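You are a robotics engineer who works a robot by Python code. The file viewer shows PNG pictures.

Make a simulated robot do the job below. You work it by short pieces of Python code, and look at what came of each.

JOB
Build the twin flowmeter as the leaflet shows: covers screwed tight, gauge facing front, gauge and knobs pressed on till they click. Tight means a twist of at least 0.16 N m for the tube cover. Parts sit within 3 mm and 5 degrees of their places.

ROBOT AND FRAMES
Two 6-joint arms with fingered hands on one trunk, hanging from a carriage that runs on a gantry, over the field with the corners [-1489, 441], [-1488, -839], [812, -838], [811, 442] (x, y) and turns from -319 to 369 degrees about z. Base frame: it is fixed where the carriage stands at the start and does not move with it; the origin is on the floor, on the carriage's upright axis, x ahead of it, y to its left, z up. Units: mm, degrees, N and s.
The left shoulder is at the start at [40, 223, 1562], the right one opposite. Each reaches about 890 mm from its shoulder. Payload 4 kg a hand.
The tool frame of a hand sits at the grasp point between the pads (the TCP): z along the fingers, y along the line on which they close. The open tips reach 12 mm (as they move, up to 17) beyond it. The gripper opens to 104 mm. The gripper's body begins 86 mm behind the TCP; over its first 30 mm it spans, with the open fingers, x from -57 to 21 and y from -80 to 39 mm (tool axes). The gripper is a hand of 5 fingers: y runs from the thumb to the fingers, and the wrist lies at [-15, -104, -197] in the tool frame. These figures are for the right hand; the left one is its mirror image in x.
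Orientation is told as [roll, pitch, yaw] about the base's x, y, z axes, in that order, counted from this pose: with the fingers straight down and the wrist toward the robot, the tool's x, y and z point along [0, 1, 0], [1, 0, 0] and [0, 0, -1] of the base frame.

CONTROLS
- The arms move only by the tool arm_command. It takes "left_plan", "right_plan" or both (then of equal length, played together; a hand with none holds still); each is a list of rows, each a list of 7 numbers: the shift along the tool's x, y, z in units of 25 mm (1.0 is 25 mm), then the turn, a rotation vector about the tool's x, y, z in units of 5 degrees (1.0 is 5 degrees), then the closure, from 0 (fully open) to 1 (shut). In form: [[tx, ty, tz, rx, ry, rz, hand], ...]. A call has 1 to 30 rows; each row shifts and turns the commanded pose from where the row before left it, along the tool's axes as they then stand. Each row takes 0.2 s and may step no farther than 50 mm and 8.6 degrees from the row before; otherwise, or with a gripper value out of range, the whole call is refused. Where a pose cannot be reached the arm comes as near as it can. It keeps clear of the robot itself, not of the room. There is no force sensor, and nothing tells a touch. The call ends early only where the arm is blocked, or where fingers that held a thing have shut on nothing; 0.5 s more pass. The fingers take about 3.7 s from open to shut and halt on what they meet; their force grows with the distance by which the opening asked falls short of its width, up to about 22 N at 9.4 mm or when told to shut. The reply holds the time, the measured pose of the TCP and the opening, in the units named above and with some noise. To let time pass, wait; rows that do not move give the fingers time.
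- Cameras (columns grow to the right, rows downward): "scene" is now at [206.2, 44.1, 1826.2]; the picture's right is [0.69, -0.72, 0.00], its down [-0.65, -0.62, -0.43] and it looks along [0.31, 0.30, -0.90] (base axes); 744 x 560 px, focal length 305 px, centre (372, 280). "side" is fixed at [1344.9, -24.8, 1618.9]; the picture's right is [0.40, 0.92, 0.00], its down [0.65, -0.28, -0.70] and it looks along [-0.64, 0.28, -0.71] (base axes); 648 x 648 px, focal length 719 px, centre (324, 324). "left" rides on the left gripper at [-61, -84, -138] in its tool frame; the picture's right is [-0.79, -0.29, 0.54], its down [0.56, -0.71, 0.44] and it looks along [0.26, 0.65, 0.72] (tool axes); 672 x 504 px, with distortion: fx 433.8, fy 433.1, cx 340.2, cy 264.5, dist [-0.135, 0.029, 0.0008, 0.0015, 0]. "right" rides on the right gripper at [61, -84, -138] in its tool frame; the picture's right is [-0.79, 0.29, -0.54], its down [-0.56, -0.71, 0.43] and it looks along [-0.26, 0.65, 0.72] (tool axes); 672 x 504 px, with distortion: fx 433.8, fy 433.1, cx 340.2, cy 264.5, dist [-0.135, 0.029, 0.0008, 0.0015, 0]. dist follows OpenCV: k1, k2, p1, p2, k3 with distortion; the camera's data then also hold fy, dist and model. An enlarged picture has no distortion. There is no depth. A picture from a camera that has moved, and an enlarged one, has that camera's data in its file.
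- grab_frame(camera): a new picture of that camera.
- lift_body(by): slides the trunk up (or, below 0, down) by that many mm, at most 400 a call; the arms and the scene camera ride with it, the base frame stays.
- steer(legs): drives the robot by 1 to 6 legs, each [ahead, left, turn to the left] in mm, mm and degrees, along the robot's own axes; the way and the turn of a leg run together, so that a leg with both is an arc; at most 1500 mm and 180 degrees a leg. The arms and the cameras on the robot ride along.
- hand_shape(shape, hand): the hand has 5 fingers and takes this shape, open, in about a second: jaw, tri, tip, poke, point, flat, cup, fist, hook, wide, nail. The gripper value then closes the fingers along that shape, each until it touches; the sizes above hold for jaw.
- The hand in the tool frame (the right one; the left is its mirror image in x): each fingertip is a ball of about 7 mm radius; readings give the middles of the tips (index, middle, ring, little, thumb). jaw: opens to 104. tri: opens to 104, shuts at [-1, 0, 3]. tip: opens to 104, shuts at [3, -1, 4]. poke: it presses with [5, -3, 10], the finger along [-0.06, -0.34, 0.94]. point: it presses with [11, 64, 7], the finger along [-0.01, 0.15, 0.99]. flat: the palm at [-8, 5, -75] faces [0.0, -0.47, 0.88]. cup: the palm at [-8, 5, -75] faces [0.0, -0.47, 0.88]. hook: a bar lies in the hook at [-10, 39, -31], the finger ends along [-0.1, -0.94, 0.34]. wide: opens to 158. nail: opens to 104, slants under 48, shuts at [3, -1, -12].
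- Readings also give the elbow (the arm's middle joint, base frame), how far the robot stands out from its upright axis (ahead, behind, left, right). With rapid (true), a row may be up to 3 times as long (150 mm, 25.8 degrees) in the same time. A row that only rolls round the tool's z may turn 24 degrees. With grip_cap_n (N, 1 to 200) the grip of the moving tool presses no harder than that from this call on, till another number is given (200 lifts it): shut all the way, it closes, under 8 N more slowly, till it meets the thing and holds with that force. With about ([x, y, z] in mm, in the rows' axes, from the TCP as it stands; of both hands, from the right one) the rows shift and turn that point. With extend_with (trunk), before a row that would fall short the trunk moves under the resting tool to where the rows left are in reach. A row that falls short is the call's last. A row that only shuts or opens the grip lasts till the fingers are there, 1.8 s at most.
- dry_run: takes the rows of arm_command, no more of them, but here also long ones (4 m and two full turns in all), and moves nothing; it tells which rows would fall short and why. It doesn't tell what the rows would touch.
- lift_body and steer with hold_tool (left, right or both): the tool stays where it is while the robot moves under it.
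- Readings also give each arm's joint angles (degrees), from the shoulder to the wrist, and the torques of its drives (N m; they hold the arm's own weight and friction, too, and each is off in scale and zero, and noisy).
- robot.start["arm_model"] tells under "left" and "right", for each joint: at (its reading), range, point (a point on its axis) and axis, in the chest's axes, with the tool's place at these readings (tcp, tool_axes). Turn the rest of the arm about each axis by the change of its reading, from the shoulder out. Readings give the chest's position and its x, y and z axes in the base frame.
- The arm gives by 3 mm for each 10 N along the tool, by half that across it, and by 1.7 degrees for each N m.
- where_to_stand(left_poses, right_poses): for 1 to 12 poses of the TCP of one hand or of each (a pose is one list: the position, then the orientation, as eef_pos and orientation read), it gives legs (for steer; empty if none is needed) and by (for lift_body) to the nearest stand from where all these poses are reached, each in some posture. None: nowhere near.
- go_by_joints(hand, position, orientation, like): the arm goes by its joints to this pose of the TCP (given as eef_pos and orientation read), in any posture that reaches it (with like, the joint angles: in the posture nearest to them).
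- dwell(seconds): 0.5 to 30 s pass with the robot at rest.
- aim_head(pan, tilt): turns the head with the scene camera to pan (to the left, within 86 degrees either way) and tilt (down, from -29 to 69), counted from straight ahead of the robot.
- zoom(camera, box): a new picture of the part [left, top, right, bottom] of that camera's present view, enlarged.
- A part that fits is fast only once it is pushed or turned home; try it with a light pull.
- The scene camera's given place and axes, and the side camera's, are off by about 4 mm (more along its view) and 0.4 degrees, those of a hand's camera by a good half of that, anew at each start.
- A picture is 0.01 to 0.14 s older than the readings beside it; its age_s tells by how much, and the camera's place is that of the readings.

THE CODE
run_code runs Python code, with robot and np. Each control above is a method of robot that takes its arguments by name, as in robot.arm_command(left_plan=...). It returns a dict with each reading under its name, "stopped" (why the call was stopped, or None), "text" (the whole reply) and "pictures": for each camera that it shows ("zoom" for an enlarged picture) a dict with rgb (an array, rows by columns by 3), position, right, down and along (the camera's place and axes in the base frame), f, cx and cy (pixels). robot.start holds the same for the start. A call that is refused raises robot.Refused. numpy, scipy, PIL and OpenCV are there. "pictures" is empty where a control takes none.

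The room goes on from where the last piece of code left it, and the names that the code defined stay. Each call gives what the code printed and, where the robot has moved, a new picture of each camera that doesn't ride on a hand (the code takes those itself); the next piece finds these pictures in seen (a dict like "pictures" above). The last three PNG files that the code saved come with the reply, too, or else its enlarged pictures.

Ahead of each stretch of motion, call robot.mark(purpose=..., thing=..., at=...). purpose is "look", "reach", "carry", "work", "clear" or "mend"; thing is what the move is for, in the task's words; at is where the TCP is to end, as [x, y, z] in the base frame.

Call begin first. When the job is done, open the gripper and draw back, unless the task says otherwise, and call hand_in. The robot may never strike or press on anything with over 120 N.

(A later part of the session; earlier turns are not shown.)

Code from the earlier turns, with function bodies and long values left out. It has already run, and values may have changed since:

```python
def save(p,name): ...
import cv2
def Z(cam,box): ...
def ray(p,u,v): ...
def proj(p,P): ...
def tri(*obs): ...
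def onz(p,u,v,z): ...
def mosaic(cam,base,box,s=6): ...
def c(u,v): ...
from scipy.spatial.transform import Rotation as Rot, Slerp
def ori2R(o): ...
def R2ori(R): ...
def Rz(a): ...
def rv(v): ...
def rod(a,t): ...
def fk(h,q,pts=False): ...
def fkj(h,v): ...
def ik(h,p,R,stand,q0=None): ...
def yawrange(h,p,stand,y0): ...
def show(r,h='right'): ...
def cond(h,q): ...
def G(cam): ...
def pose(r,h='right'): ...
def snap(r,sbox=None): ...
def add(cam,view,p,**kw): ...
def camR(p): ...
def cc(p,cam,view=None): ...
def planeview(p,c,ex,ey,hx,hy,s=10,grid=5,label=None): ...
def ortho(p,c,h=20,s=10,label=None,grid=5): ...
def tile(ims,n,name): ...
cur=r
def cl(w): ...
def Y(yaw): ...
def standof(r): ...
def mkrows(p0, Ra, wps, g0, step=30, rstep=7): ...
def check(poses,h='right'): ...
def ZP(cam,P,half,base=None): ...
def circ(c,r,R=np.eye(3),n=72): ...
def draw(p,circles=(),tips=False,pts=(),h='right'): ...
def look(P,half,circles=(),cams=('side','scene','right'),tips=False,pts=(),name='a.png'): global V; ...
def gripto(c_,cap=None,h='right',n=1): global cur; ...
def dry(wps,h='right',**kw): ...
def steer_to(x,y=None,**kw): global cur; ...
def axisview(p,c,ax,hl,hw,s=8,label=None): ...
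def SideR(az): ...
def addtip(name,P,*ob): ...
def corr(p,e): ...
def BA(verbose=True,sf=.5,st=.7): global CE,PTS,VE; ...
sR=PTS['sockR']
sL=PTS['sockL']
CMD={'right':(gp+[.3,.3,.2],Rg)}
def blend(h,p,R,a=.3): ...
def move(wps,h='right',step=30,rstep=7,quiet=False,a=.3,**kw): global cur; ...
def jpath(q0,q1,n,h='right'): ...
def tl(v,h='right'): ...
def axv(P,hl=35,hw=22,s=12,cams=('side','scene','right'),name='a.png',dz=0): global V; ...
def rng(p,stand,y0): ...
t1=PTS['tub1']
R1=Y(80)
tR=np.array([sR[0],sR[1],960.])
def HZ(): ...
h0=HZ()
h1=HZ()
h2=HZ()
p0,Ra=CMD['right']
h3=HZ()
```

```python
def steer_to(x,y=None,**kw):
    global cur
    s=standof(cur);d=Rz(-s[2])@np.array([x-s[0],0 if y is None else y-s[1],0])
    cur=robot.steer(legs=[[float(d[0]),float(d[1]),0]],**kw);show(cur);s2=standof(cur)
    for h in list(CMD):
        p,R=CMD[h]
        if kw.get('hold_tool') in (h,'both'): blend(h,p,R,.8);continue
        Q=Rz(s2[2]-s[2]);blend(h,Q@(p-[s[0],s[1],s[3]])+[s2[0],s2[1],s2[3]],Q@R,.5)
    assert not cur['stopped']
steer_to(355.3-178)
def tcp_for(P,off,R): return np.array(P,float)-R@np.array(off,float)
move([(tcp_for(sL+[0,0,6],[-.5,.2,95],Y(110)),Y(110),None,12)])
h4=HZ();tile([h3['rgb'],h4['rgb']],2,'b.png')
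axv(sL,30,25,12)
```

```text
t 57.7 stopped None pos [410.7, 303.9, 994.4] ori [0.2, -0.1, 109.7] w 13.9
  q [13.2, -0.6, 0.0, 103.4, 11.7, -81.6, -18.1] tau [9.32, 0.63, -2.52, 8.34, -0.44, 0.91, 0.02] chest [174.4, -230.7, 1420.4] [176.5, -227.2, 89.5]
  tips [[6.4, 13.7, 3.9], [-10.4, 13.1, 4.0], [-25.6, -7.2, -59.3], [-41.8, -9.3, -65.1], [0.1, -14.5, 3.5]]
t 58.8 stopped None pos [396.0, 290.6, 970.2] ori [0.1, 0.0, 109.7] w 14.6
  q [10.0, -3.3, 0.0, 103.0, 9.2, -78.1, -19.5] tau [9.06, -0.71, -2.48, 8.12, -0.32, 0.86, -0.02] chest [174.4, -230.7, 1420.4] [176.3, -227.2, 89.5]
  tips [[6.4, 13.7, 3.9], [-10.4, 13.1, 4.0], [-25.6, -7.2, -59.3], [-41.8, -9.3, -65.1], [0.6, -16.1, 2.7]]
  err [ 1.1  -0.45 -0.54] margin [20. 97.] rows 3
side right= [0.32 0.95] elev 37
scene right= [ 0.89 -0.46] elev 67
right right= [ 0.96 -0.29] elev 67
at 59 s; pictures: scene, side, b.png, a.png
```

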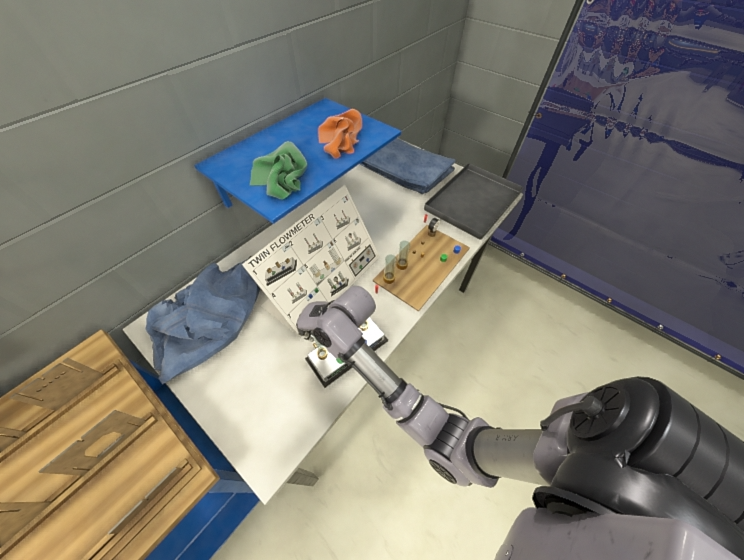

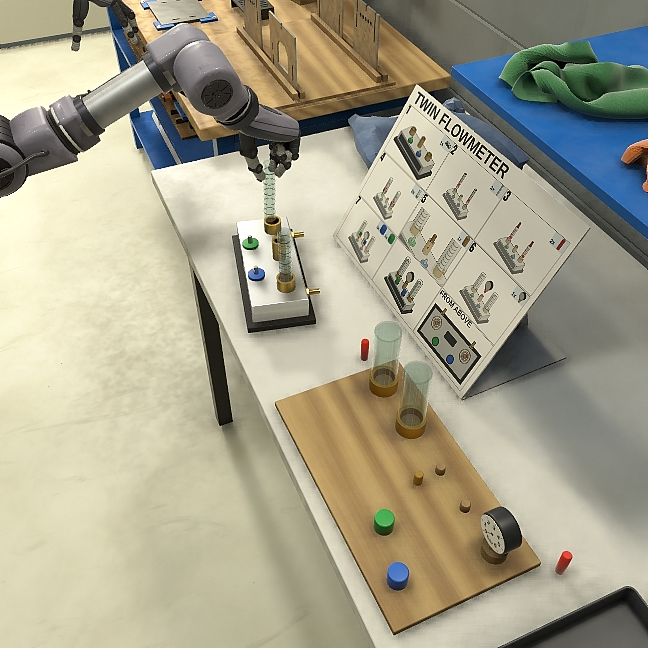

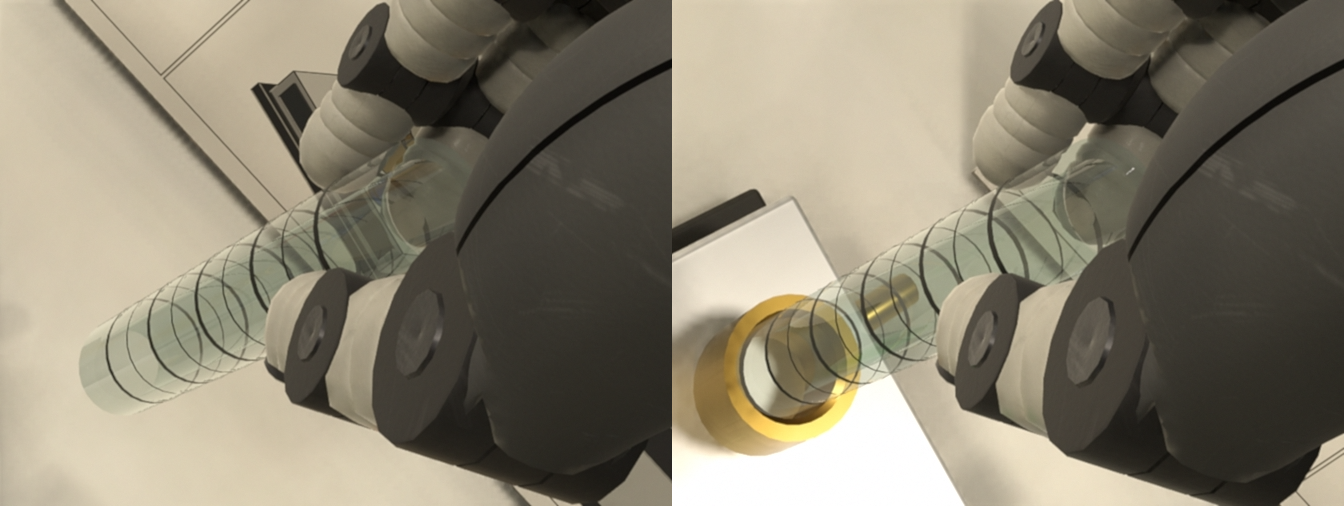

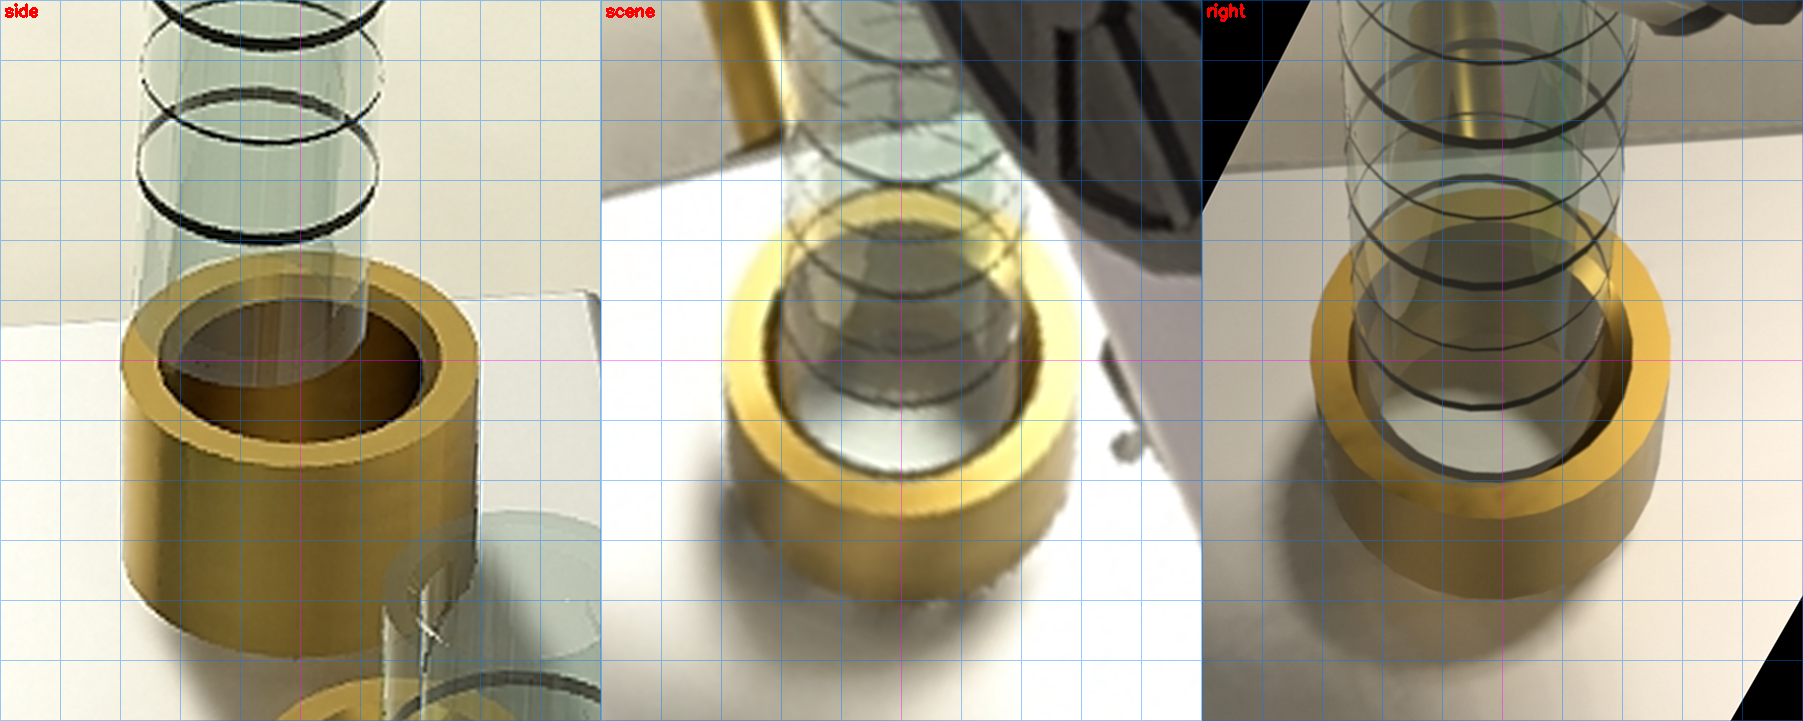

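```python
def tiltfix(R,d,L):  # swing a point L below the pivot by d (world xy)
    w=np.cross([0,0,-1.],[d[0]/L,d[1]/L,0]);return Rot.from_rotvec(w).as_matrix()@R
p0,Ra=CMD['right']
move([(p0+[0,0,-1],tiltfix(Ra,[2.3,3.75],96),None)],rstep=1.5,a=0)
h5=HZ();tile([h4['rgb'],h5['rgb']],2,'b.png')
axv(sL,30,25,12)
```

```text
t 59.7 stopped None pos [394.4, 290.8, 968.8] ori [-1.9, -1.6, 109.5] w 13.4
  q [8.7, -4.3, 0.0, 103.7, 7.4, -75.5, -21.0] tau [8.61, -0.83, -2.79, 7.77, -0.46, 0.92, 0.09] chest [174.4, -230.7, 1420.4] [176.3, -227.2, 89.5]
  tips [[6.4, 13.7, 3.9], [-10.4, 13.1, 4.0], [-26.4, -6.7, -59.8], [-42.1, -8.8, -66.5], [0.6, -16.1, 2.7]]
  err [-0.83 -0.12 -0.78] margin [19. 97.] rows 2
side right= [0.32 0.95] elev 37
scene right= [ 0.89 -0.46] elev 67
right right= [ 0.96 -0.29] elev 65
at 60 s; pictures: scene, side, b.png, a.png
```

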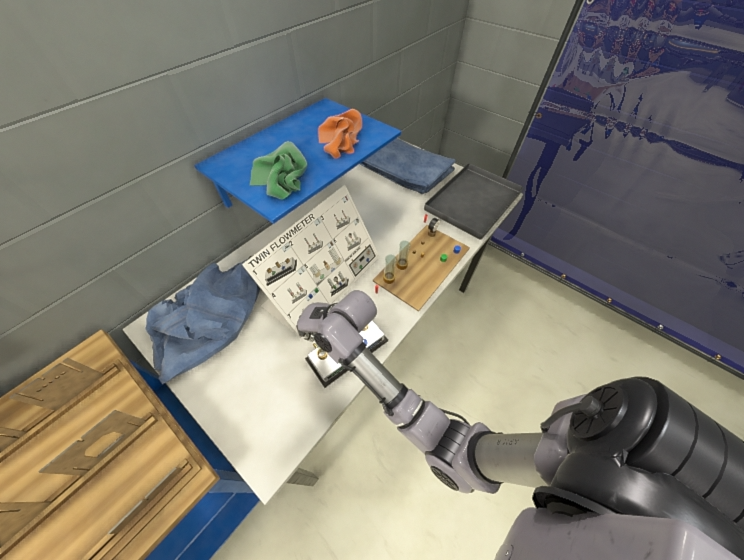

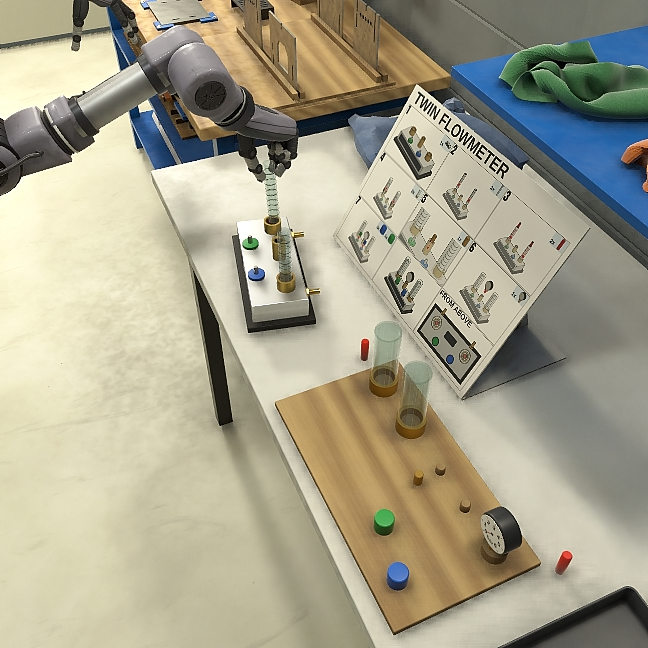

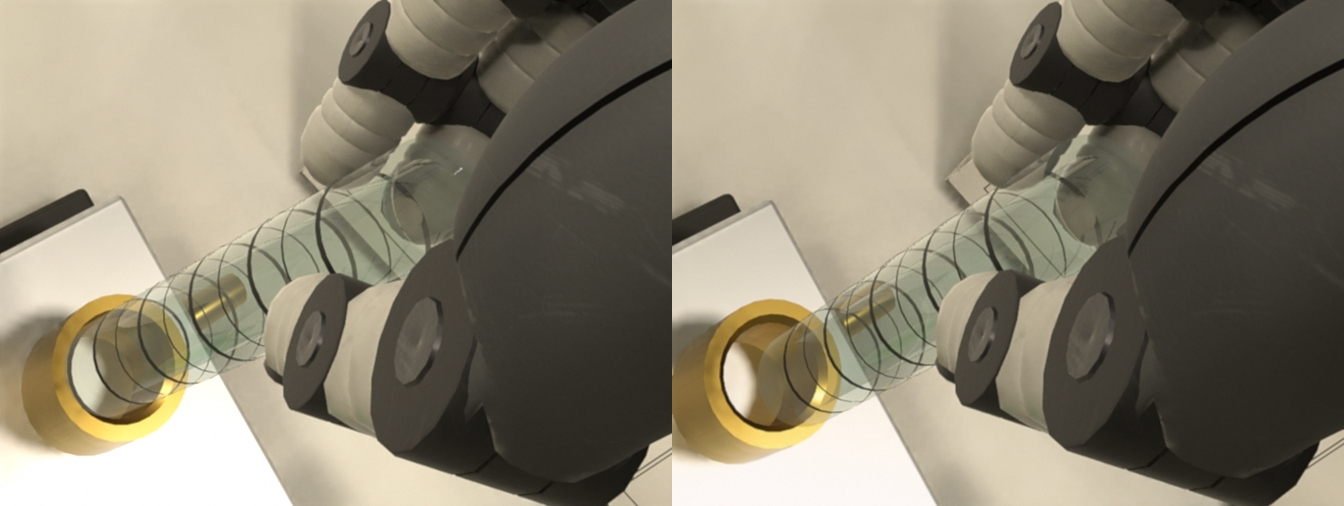

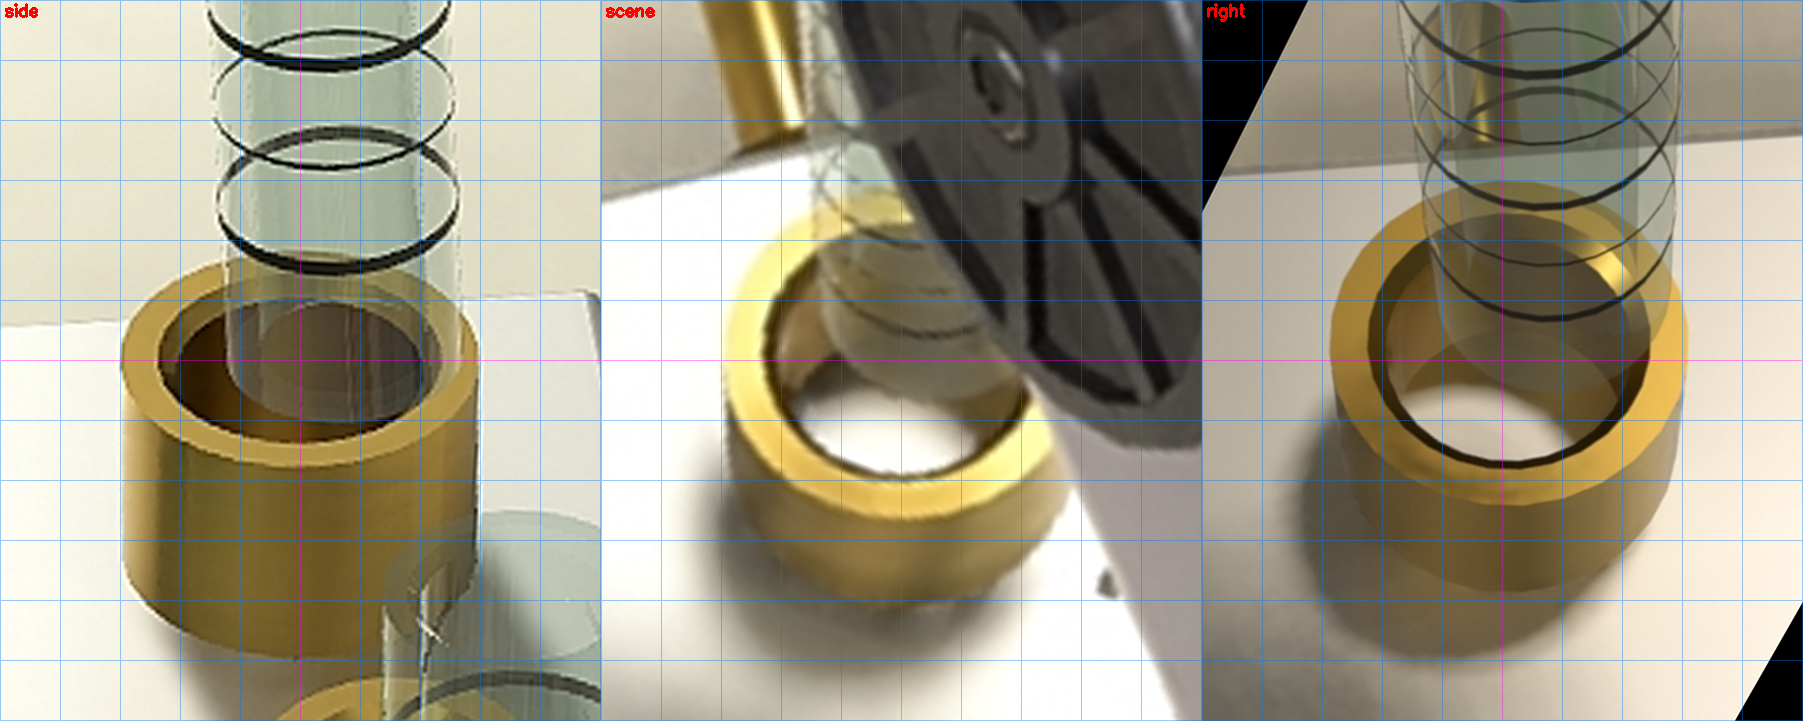

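```python
axv(sL,22,22,10,cams=('side','right'),name='a.png')
cur=robot.dwell(seconds=0.6);show(cur)
axv(sL,22,22,10,cams=('side','right'),name='b.png')
```

```text
side right= [0.32 0.95] elev 37
right right= [ 0.96 -0.29] elev 65
t 60.3 stopped None pos [394.2, 290.8, 968.8] ori [-1.9, -1.6, 109.5] w 12.7
  q [8.7, -4.3, 0.0, 103.7, 7.4, -75.5, -21.0] tau [8.62, -0.26, -2.75, 8.14, -0.45, 0.81, -0.01] chest [174.3, -230.7, 1420.4] [176.3, -227.2, 89.5]
  tips [[6.4, 13.7, 3.9], [-10.4, 13.1, 4.0], [-26.5, -6.0, -60.8], [-42.6, -7.9, -66.7], [0.6, -16.1, 2.7]]
side right= [0.32 0.95] elev 37
right right= [ 0.96 -0.29] elev 65
at 60 s; pictures: scene, side, a.png, b.png
```

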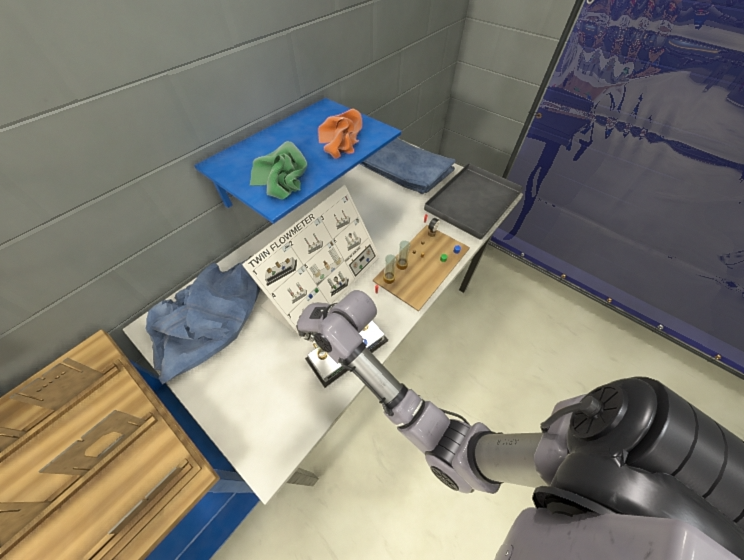

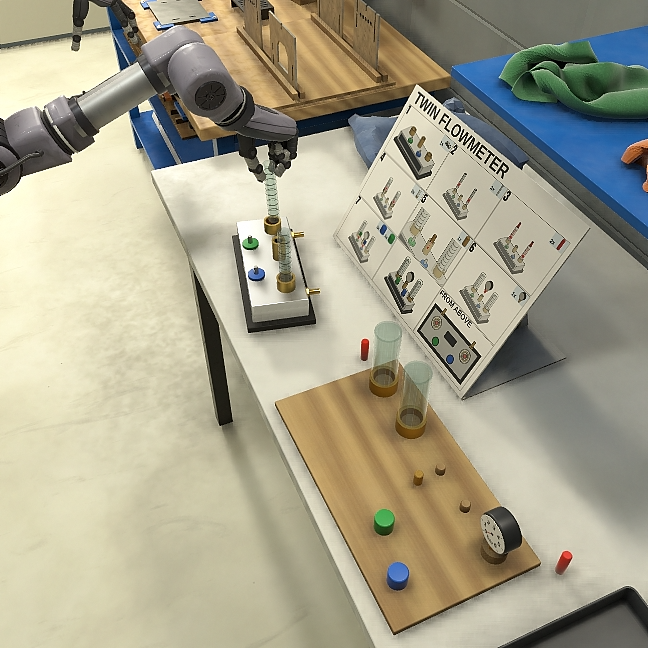

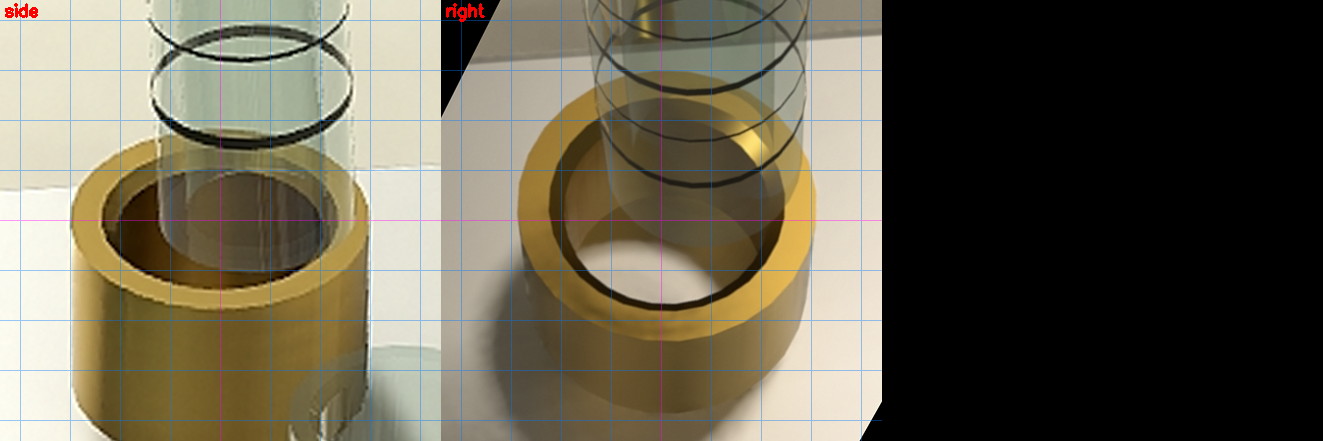

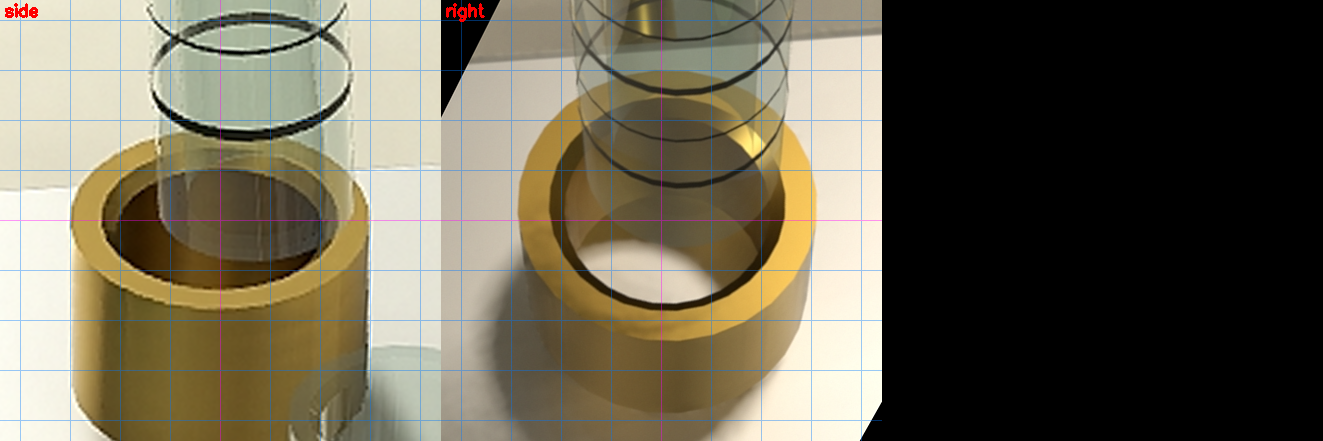

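```python
p0,Ra=CMD['right']
move([(p0,tiltfix(Ra,[-2.3,-3.4],96),None)],rstep=.65,a=0)
axv(sL,22,22,10,cams=('side','right'),name='a.png')
```

```text
t 61.5 stopped None pos [394.1, 290.5, 968.3] ori [0.0, -0.3, 109.7] w 13.0
  q [9.7, -3.4, 0.0, 103.0, 9.2, -77.4, -19.7] tau [9.12, 0.01, -2.2, 7.3, -0.31, 0.73, 0.01] chest [174.3, -230.7, 1420.4] [176.3, -227.2, 89.5]
  tips [[6.4, 13.7, 3.9], [-10.4, 13.1, 4.0], [-26.5, -6.0, -60.8], [-42.4, -9.3, -66.2], [0.6, -16.1, 2.7]]
  err [-1.13 -0.42 -1.28] margin [19. 97.] rows 4
side right= [0.32 0.95] elev 37
right right= [ 0.96 -0.28] elev 66
at 61 s; pictures: scene, side, a.png
```

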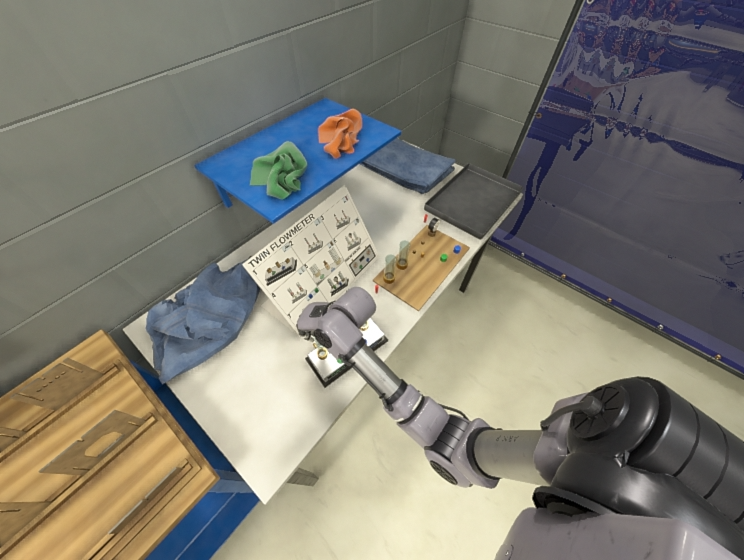

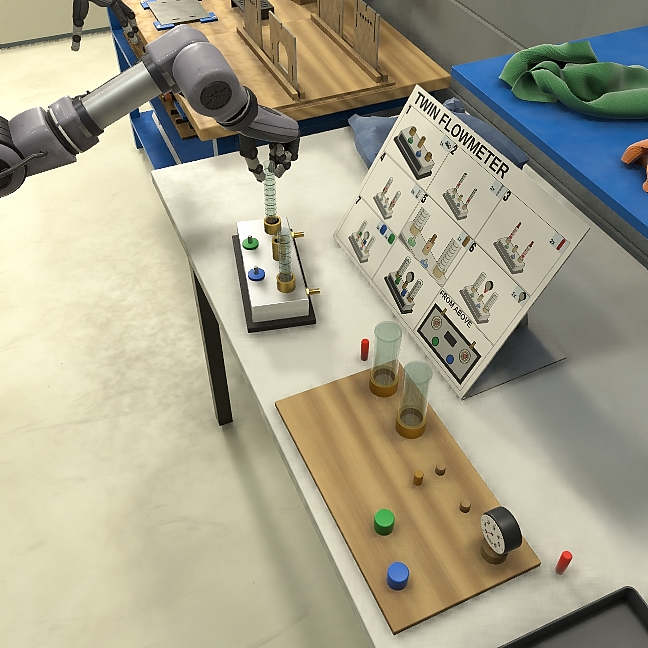

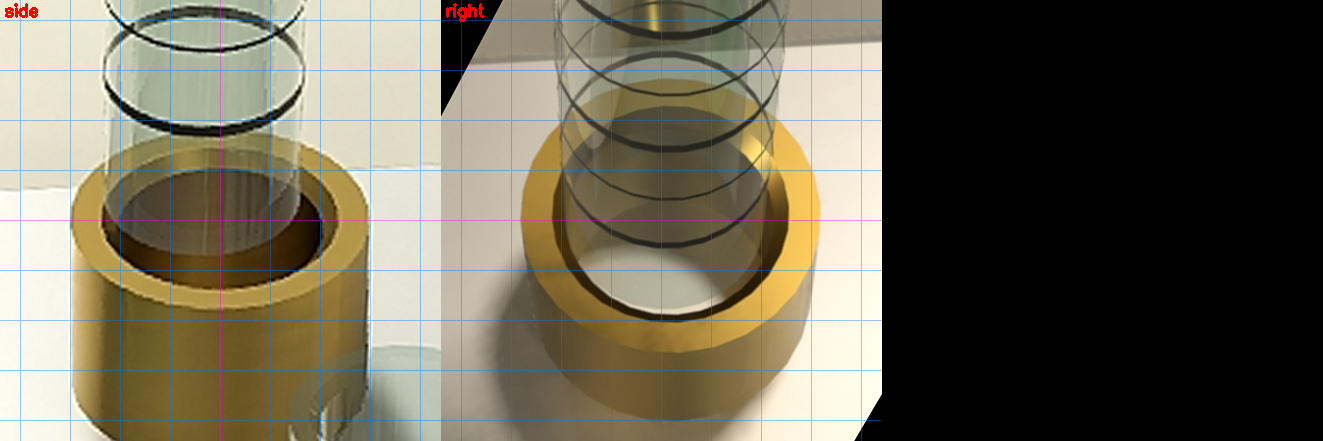

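```python
p0,Ra=CMD['right']
move([(p0+[.8,1.1,-1.5],None,None,1),(p0+[.8,1.1,-8],None,None,2.2)],a=0)
axv(sL,40,22,8,cams=('side','right'),dz=20,name='a.png')
```

```text
t 63.1 stopped None pos [396.1, 293.4, 964.9] ori [-0.1, -0.6, 109.6] w 12.7
  q [9.7, -3.1, 0.0, 102.0, 9.5, -76.2, -19.9] tau [7.28, 0.57, -2.53, 6.0, -0.44, 0.46, 0.0] chest [174.4, -230.5, 1420.5] [176.3, -227.2, 89.5]
  tips [[6.4, 13.7, 3.9], [-10.0, 11.8, 4.7], [-27.1, -5.5, -61.7], [-42.5, -8.8, -66.9], [0.1, -14.1, 3.5]]
  err [0.07 1.38 3.32] margin [20. 97.] rows 6
side right= [0.32 0.95] elev 36
right right= [ 0.96 -0.27] elev 64
at 63 s; pictures: scene, side, a.png
```

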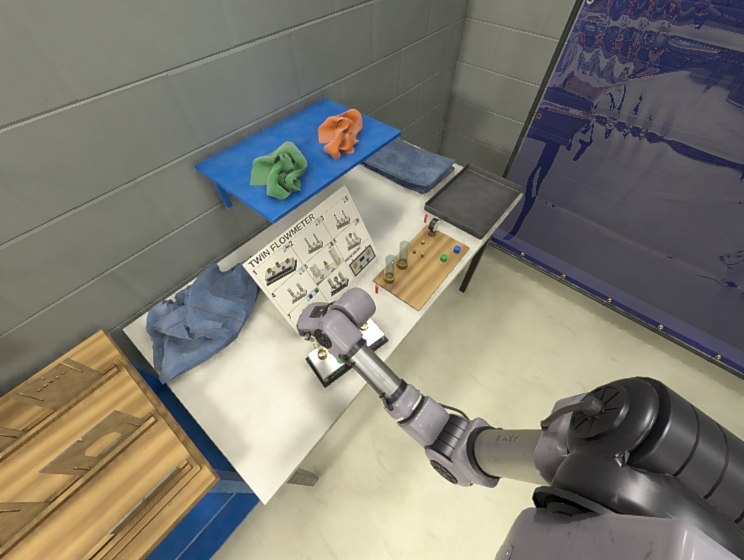

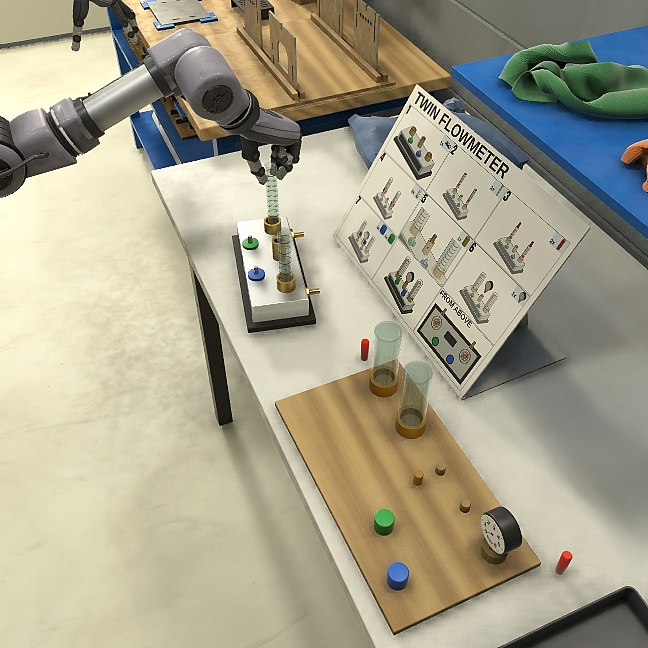

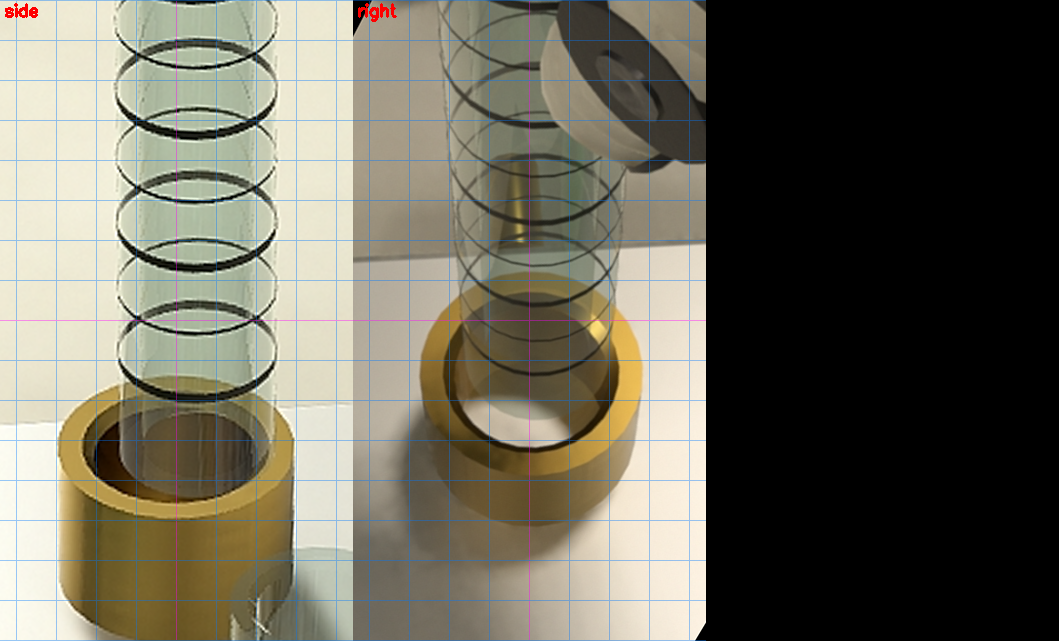

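```python
p0,Ra=CMD['right']
move([(p0+[0,.4,4.3],None,None,2.2),(p0+[-1.2,-1.2,4.3],None,None,.6)],a=0)
axv(sL,22,22,10,cams=('side','right'),name='a.png')
```

```text
t 64.8 stopped None pos [395.6, 289.7, 964.7] ori [0.0, -0.5, 109.6] w 11.5
  q [9.5, -3.3, 0.0, 102.5, 9.3, -76.8, -19.8] tau [8.37, -1.24, -2.8, 7.44, -0.4, 0.76, 0.03] chest [174.3, -230.7, 1420.4] [176.3, -227.2, 89.5]
  tips [[6.4, 13.7, 3.9], [-9.7, 12.7, 3.7], [-26.3, -6.0, -61.0], [-41.8, -8.8, -67.3], [0.1, -14.1, 3.5]]
  err [ 0.77 -1.12 -1.18] margin [20. 98.] rows 6
side right= [0.32 0.95] elev 37
right right= [ 0.96 -0.28] elev 66
at 65 s; pictures: scene, side, a.png
```

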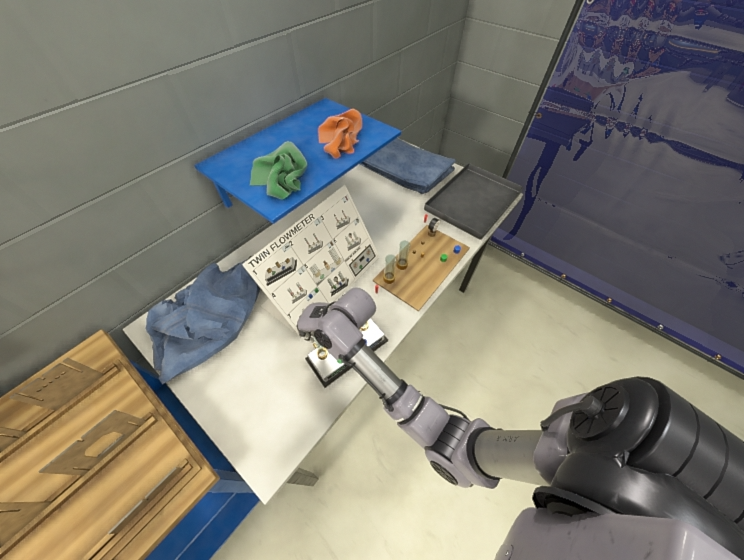

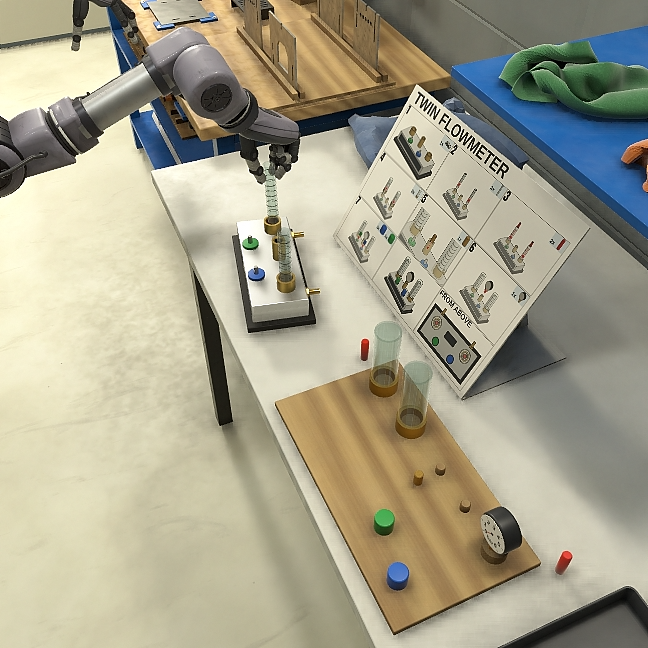

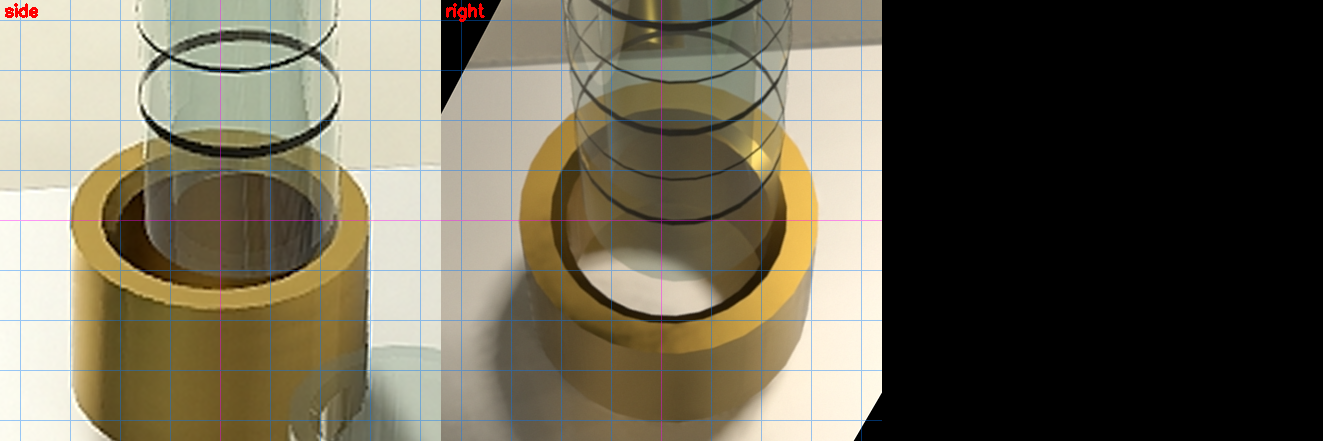

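```python
p0,Ra=CMD['right']
move([(p0+[-.5,-.5,1.4],None,None,.35)],a=0)
axv(sL,22,22,10,cams=('side','right'),name='a.png')
```

```text
t 66.3 stopped None pos [394.7, 289.9, 964.9] ori [0.0, -0.5, 109.6] w 12.2
  q [9.6, -3.3, 0.0, 102.7, 9.3, -76.9, -19.8] tau [8.65, -1.42, -2.59, 8.11, -0.46, 0.85, 0.02] chest [174.3, -230.7, 1420.4] [176.3, -227.2, 89.5]
  tips [[6.4, 13.7, 3.9], [-9.7, 12.7, 3.7], [-26.5, -5.2, -62.7], [-41.8, -8.8, -67.3], [0.1, -14.1, 3.5]]
  err [ 0.37 -0.42 -2.38] margin [20. 98.] rows 5
side right= [0.32 0.95] elev 37
right right= [ 0.96 -0.28] elev 66
at 66 s; pictures: scene, side, a.png
```

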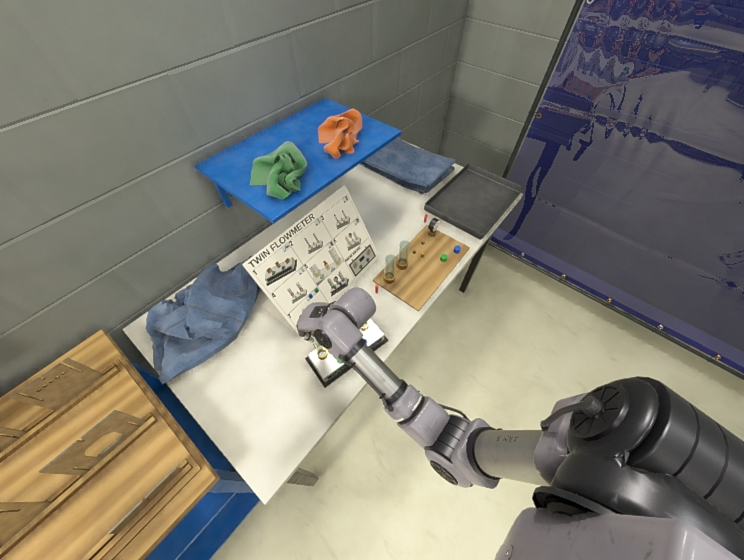

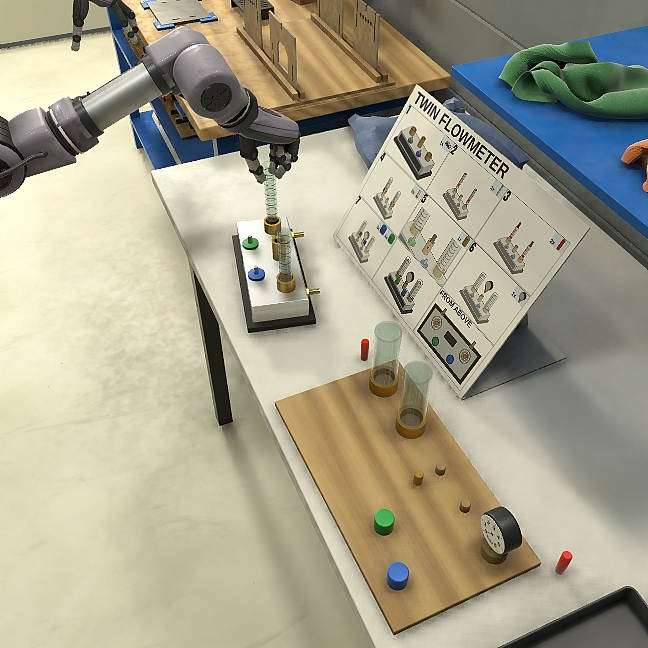

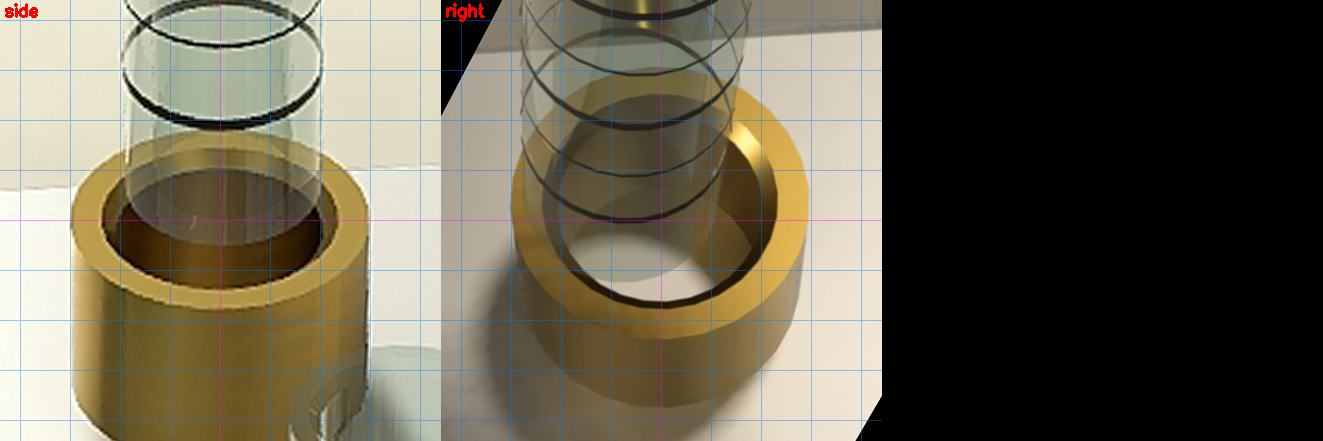

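```python
import time
ims=[]
for i in range(6):
    z=Z('right',[200,350,312,434]);ims.append(cv2.resize(z['rgb'],None,fx=.6,fy=.6));print(z['age_s']);time.sleep(.13)
tile(ims,3,'a.png')
h6=HZ();tile([h3['rgb'],h6['rgb']],2,'b.png')
look(tl([0,0,10]),30,[],cams=('side',),tips=True,name='c.png')
```

```text
0.033
0.033
0.033
0.033
0.033
0.033
at 66 s; pictures: a.png, b.png, c.png
```

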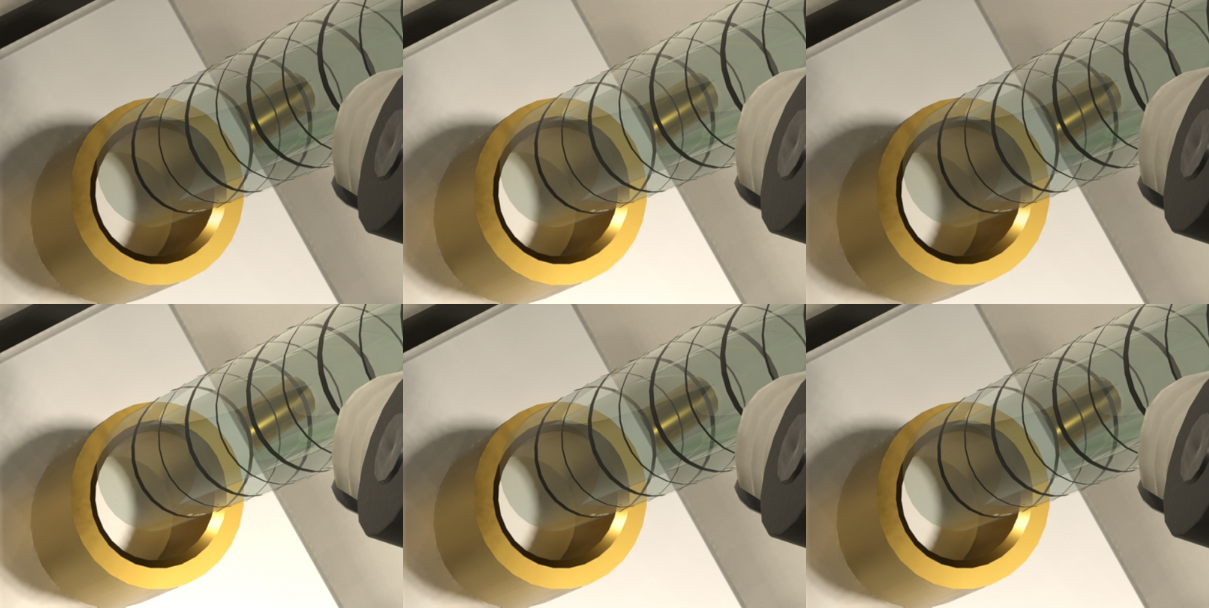

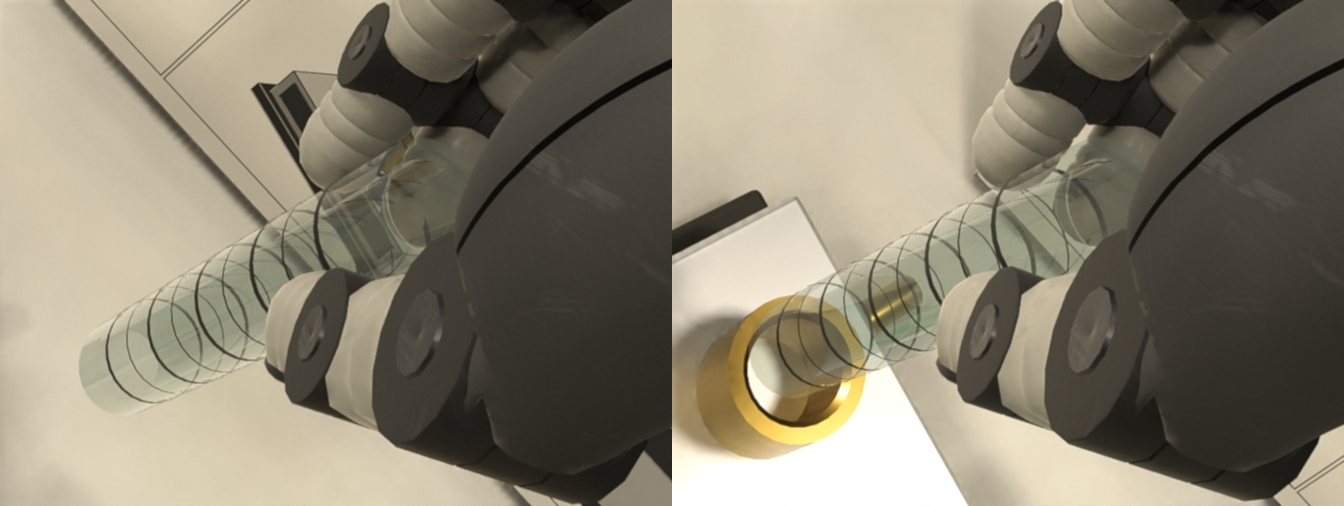

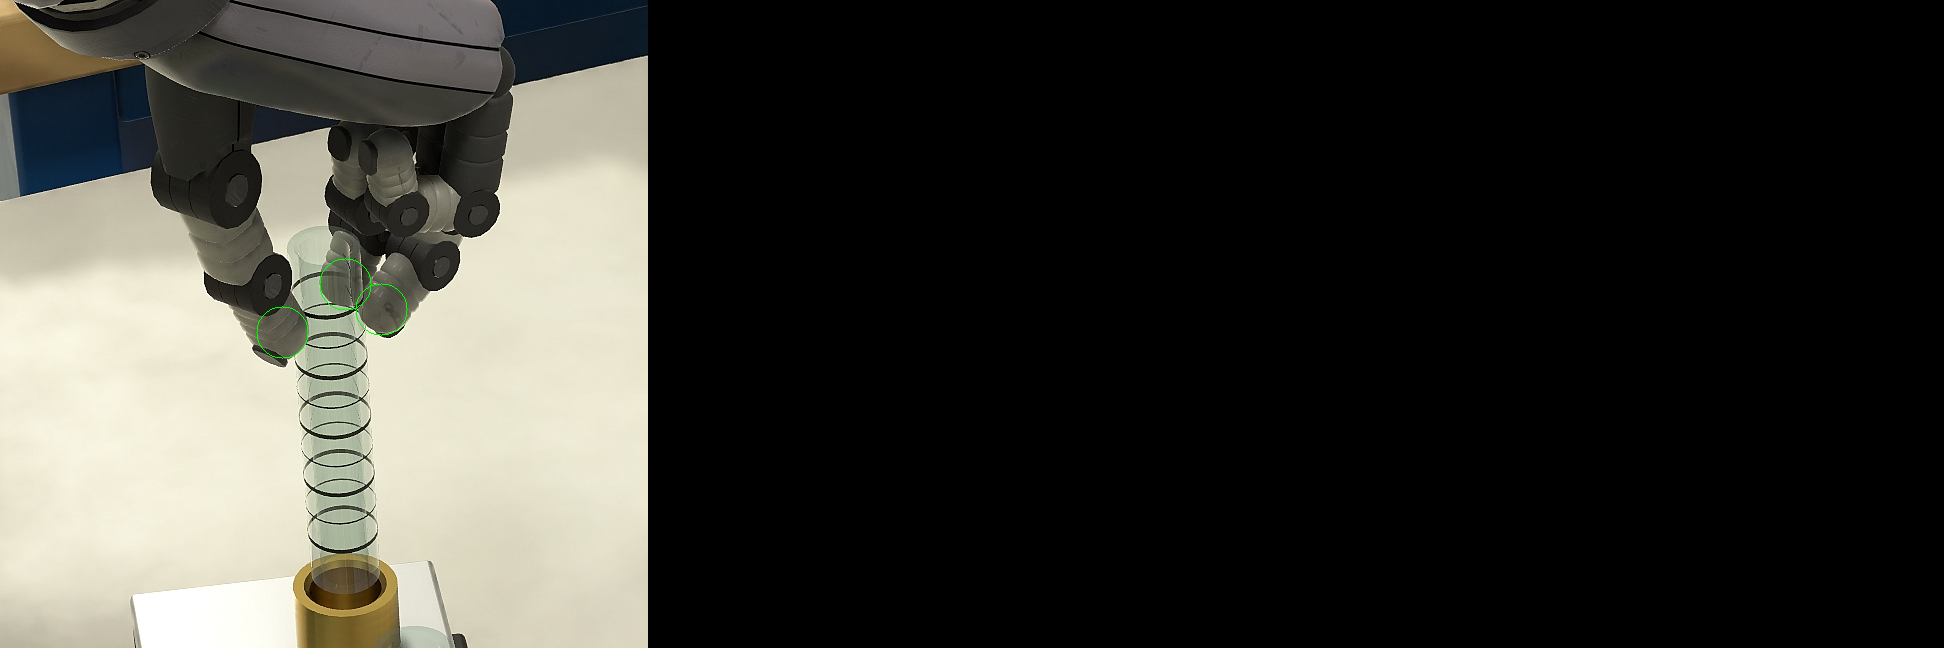

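```python
p0,Ra=CMD['right']
move([(p0+[3.5,-1.3,0],None,None,2),(p0+[3.5,-1.3,-4],None,None,2)],a=0)
axv(sL,40,22,8,cams=('side','right'),dz=20,name='a.png')
```

```text
t 67.6 stopped None pos [398.1, 289.5, 962.4] ori [0.0, -0.5, 109.6] w 13.0
  q [9.2, -2.9, 0.0, 102.5, 9.8, -76.4, -19.8] tau [8.41, -0.98, -2.61, 7.41, -0.46, 0.87, -0.02] chest [174.3, -230.7, 1420.4] [176.3, -227.2, 89.5]
  tips [[6.4, 13.7, 3.9], [-9.7, 12.7, 3.7], [-26.4, -6.3, -61.6], [-41.8, -8.8, -67.3], [0.1, -14.1, 3.5]]
  err [ 0.27  0.48 -0.88] margin [20. 97.] rows 4
side right= [0.32 0.95] elev 36
right right= [ 0.97 -0.25] elev 63
at 68 s; pictures: scene, side, a.png
```

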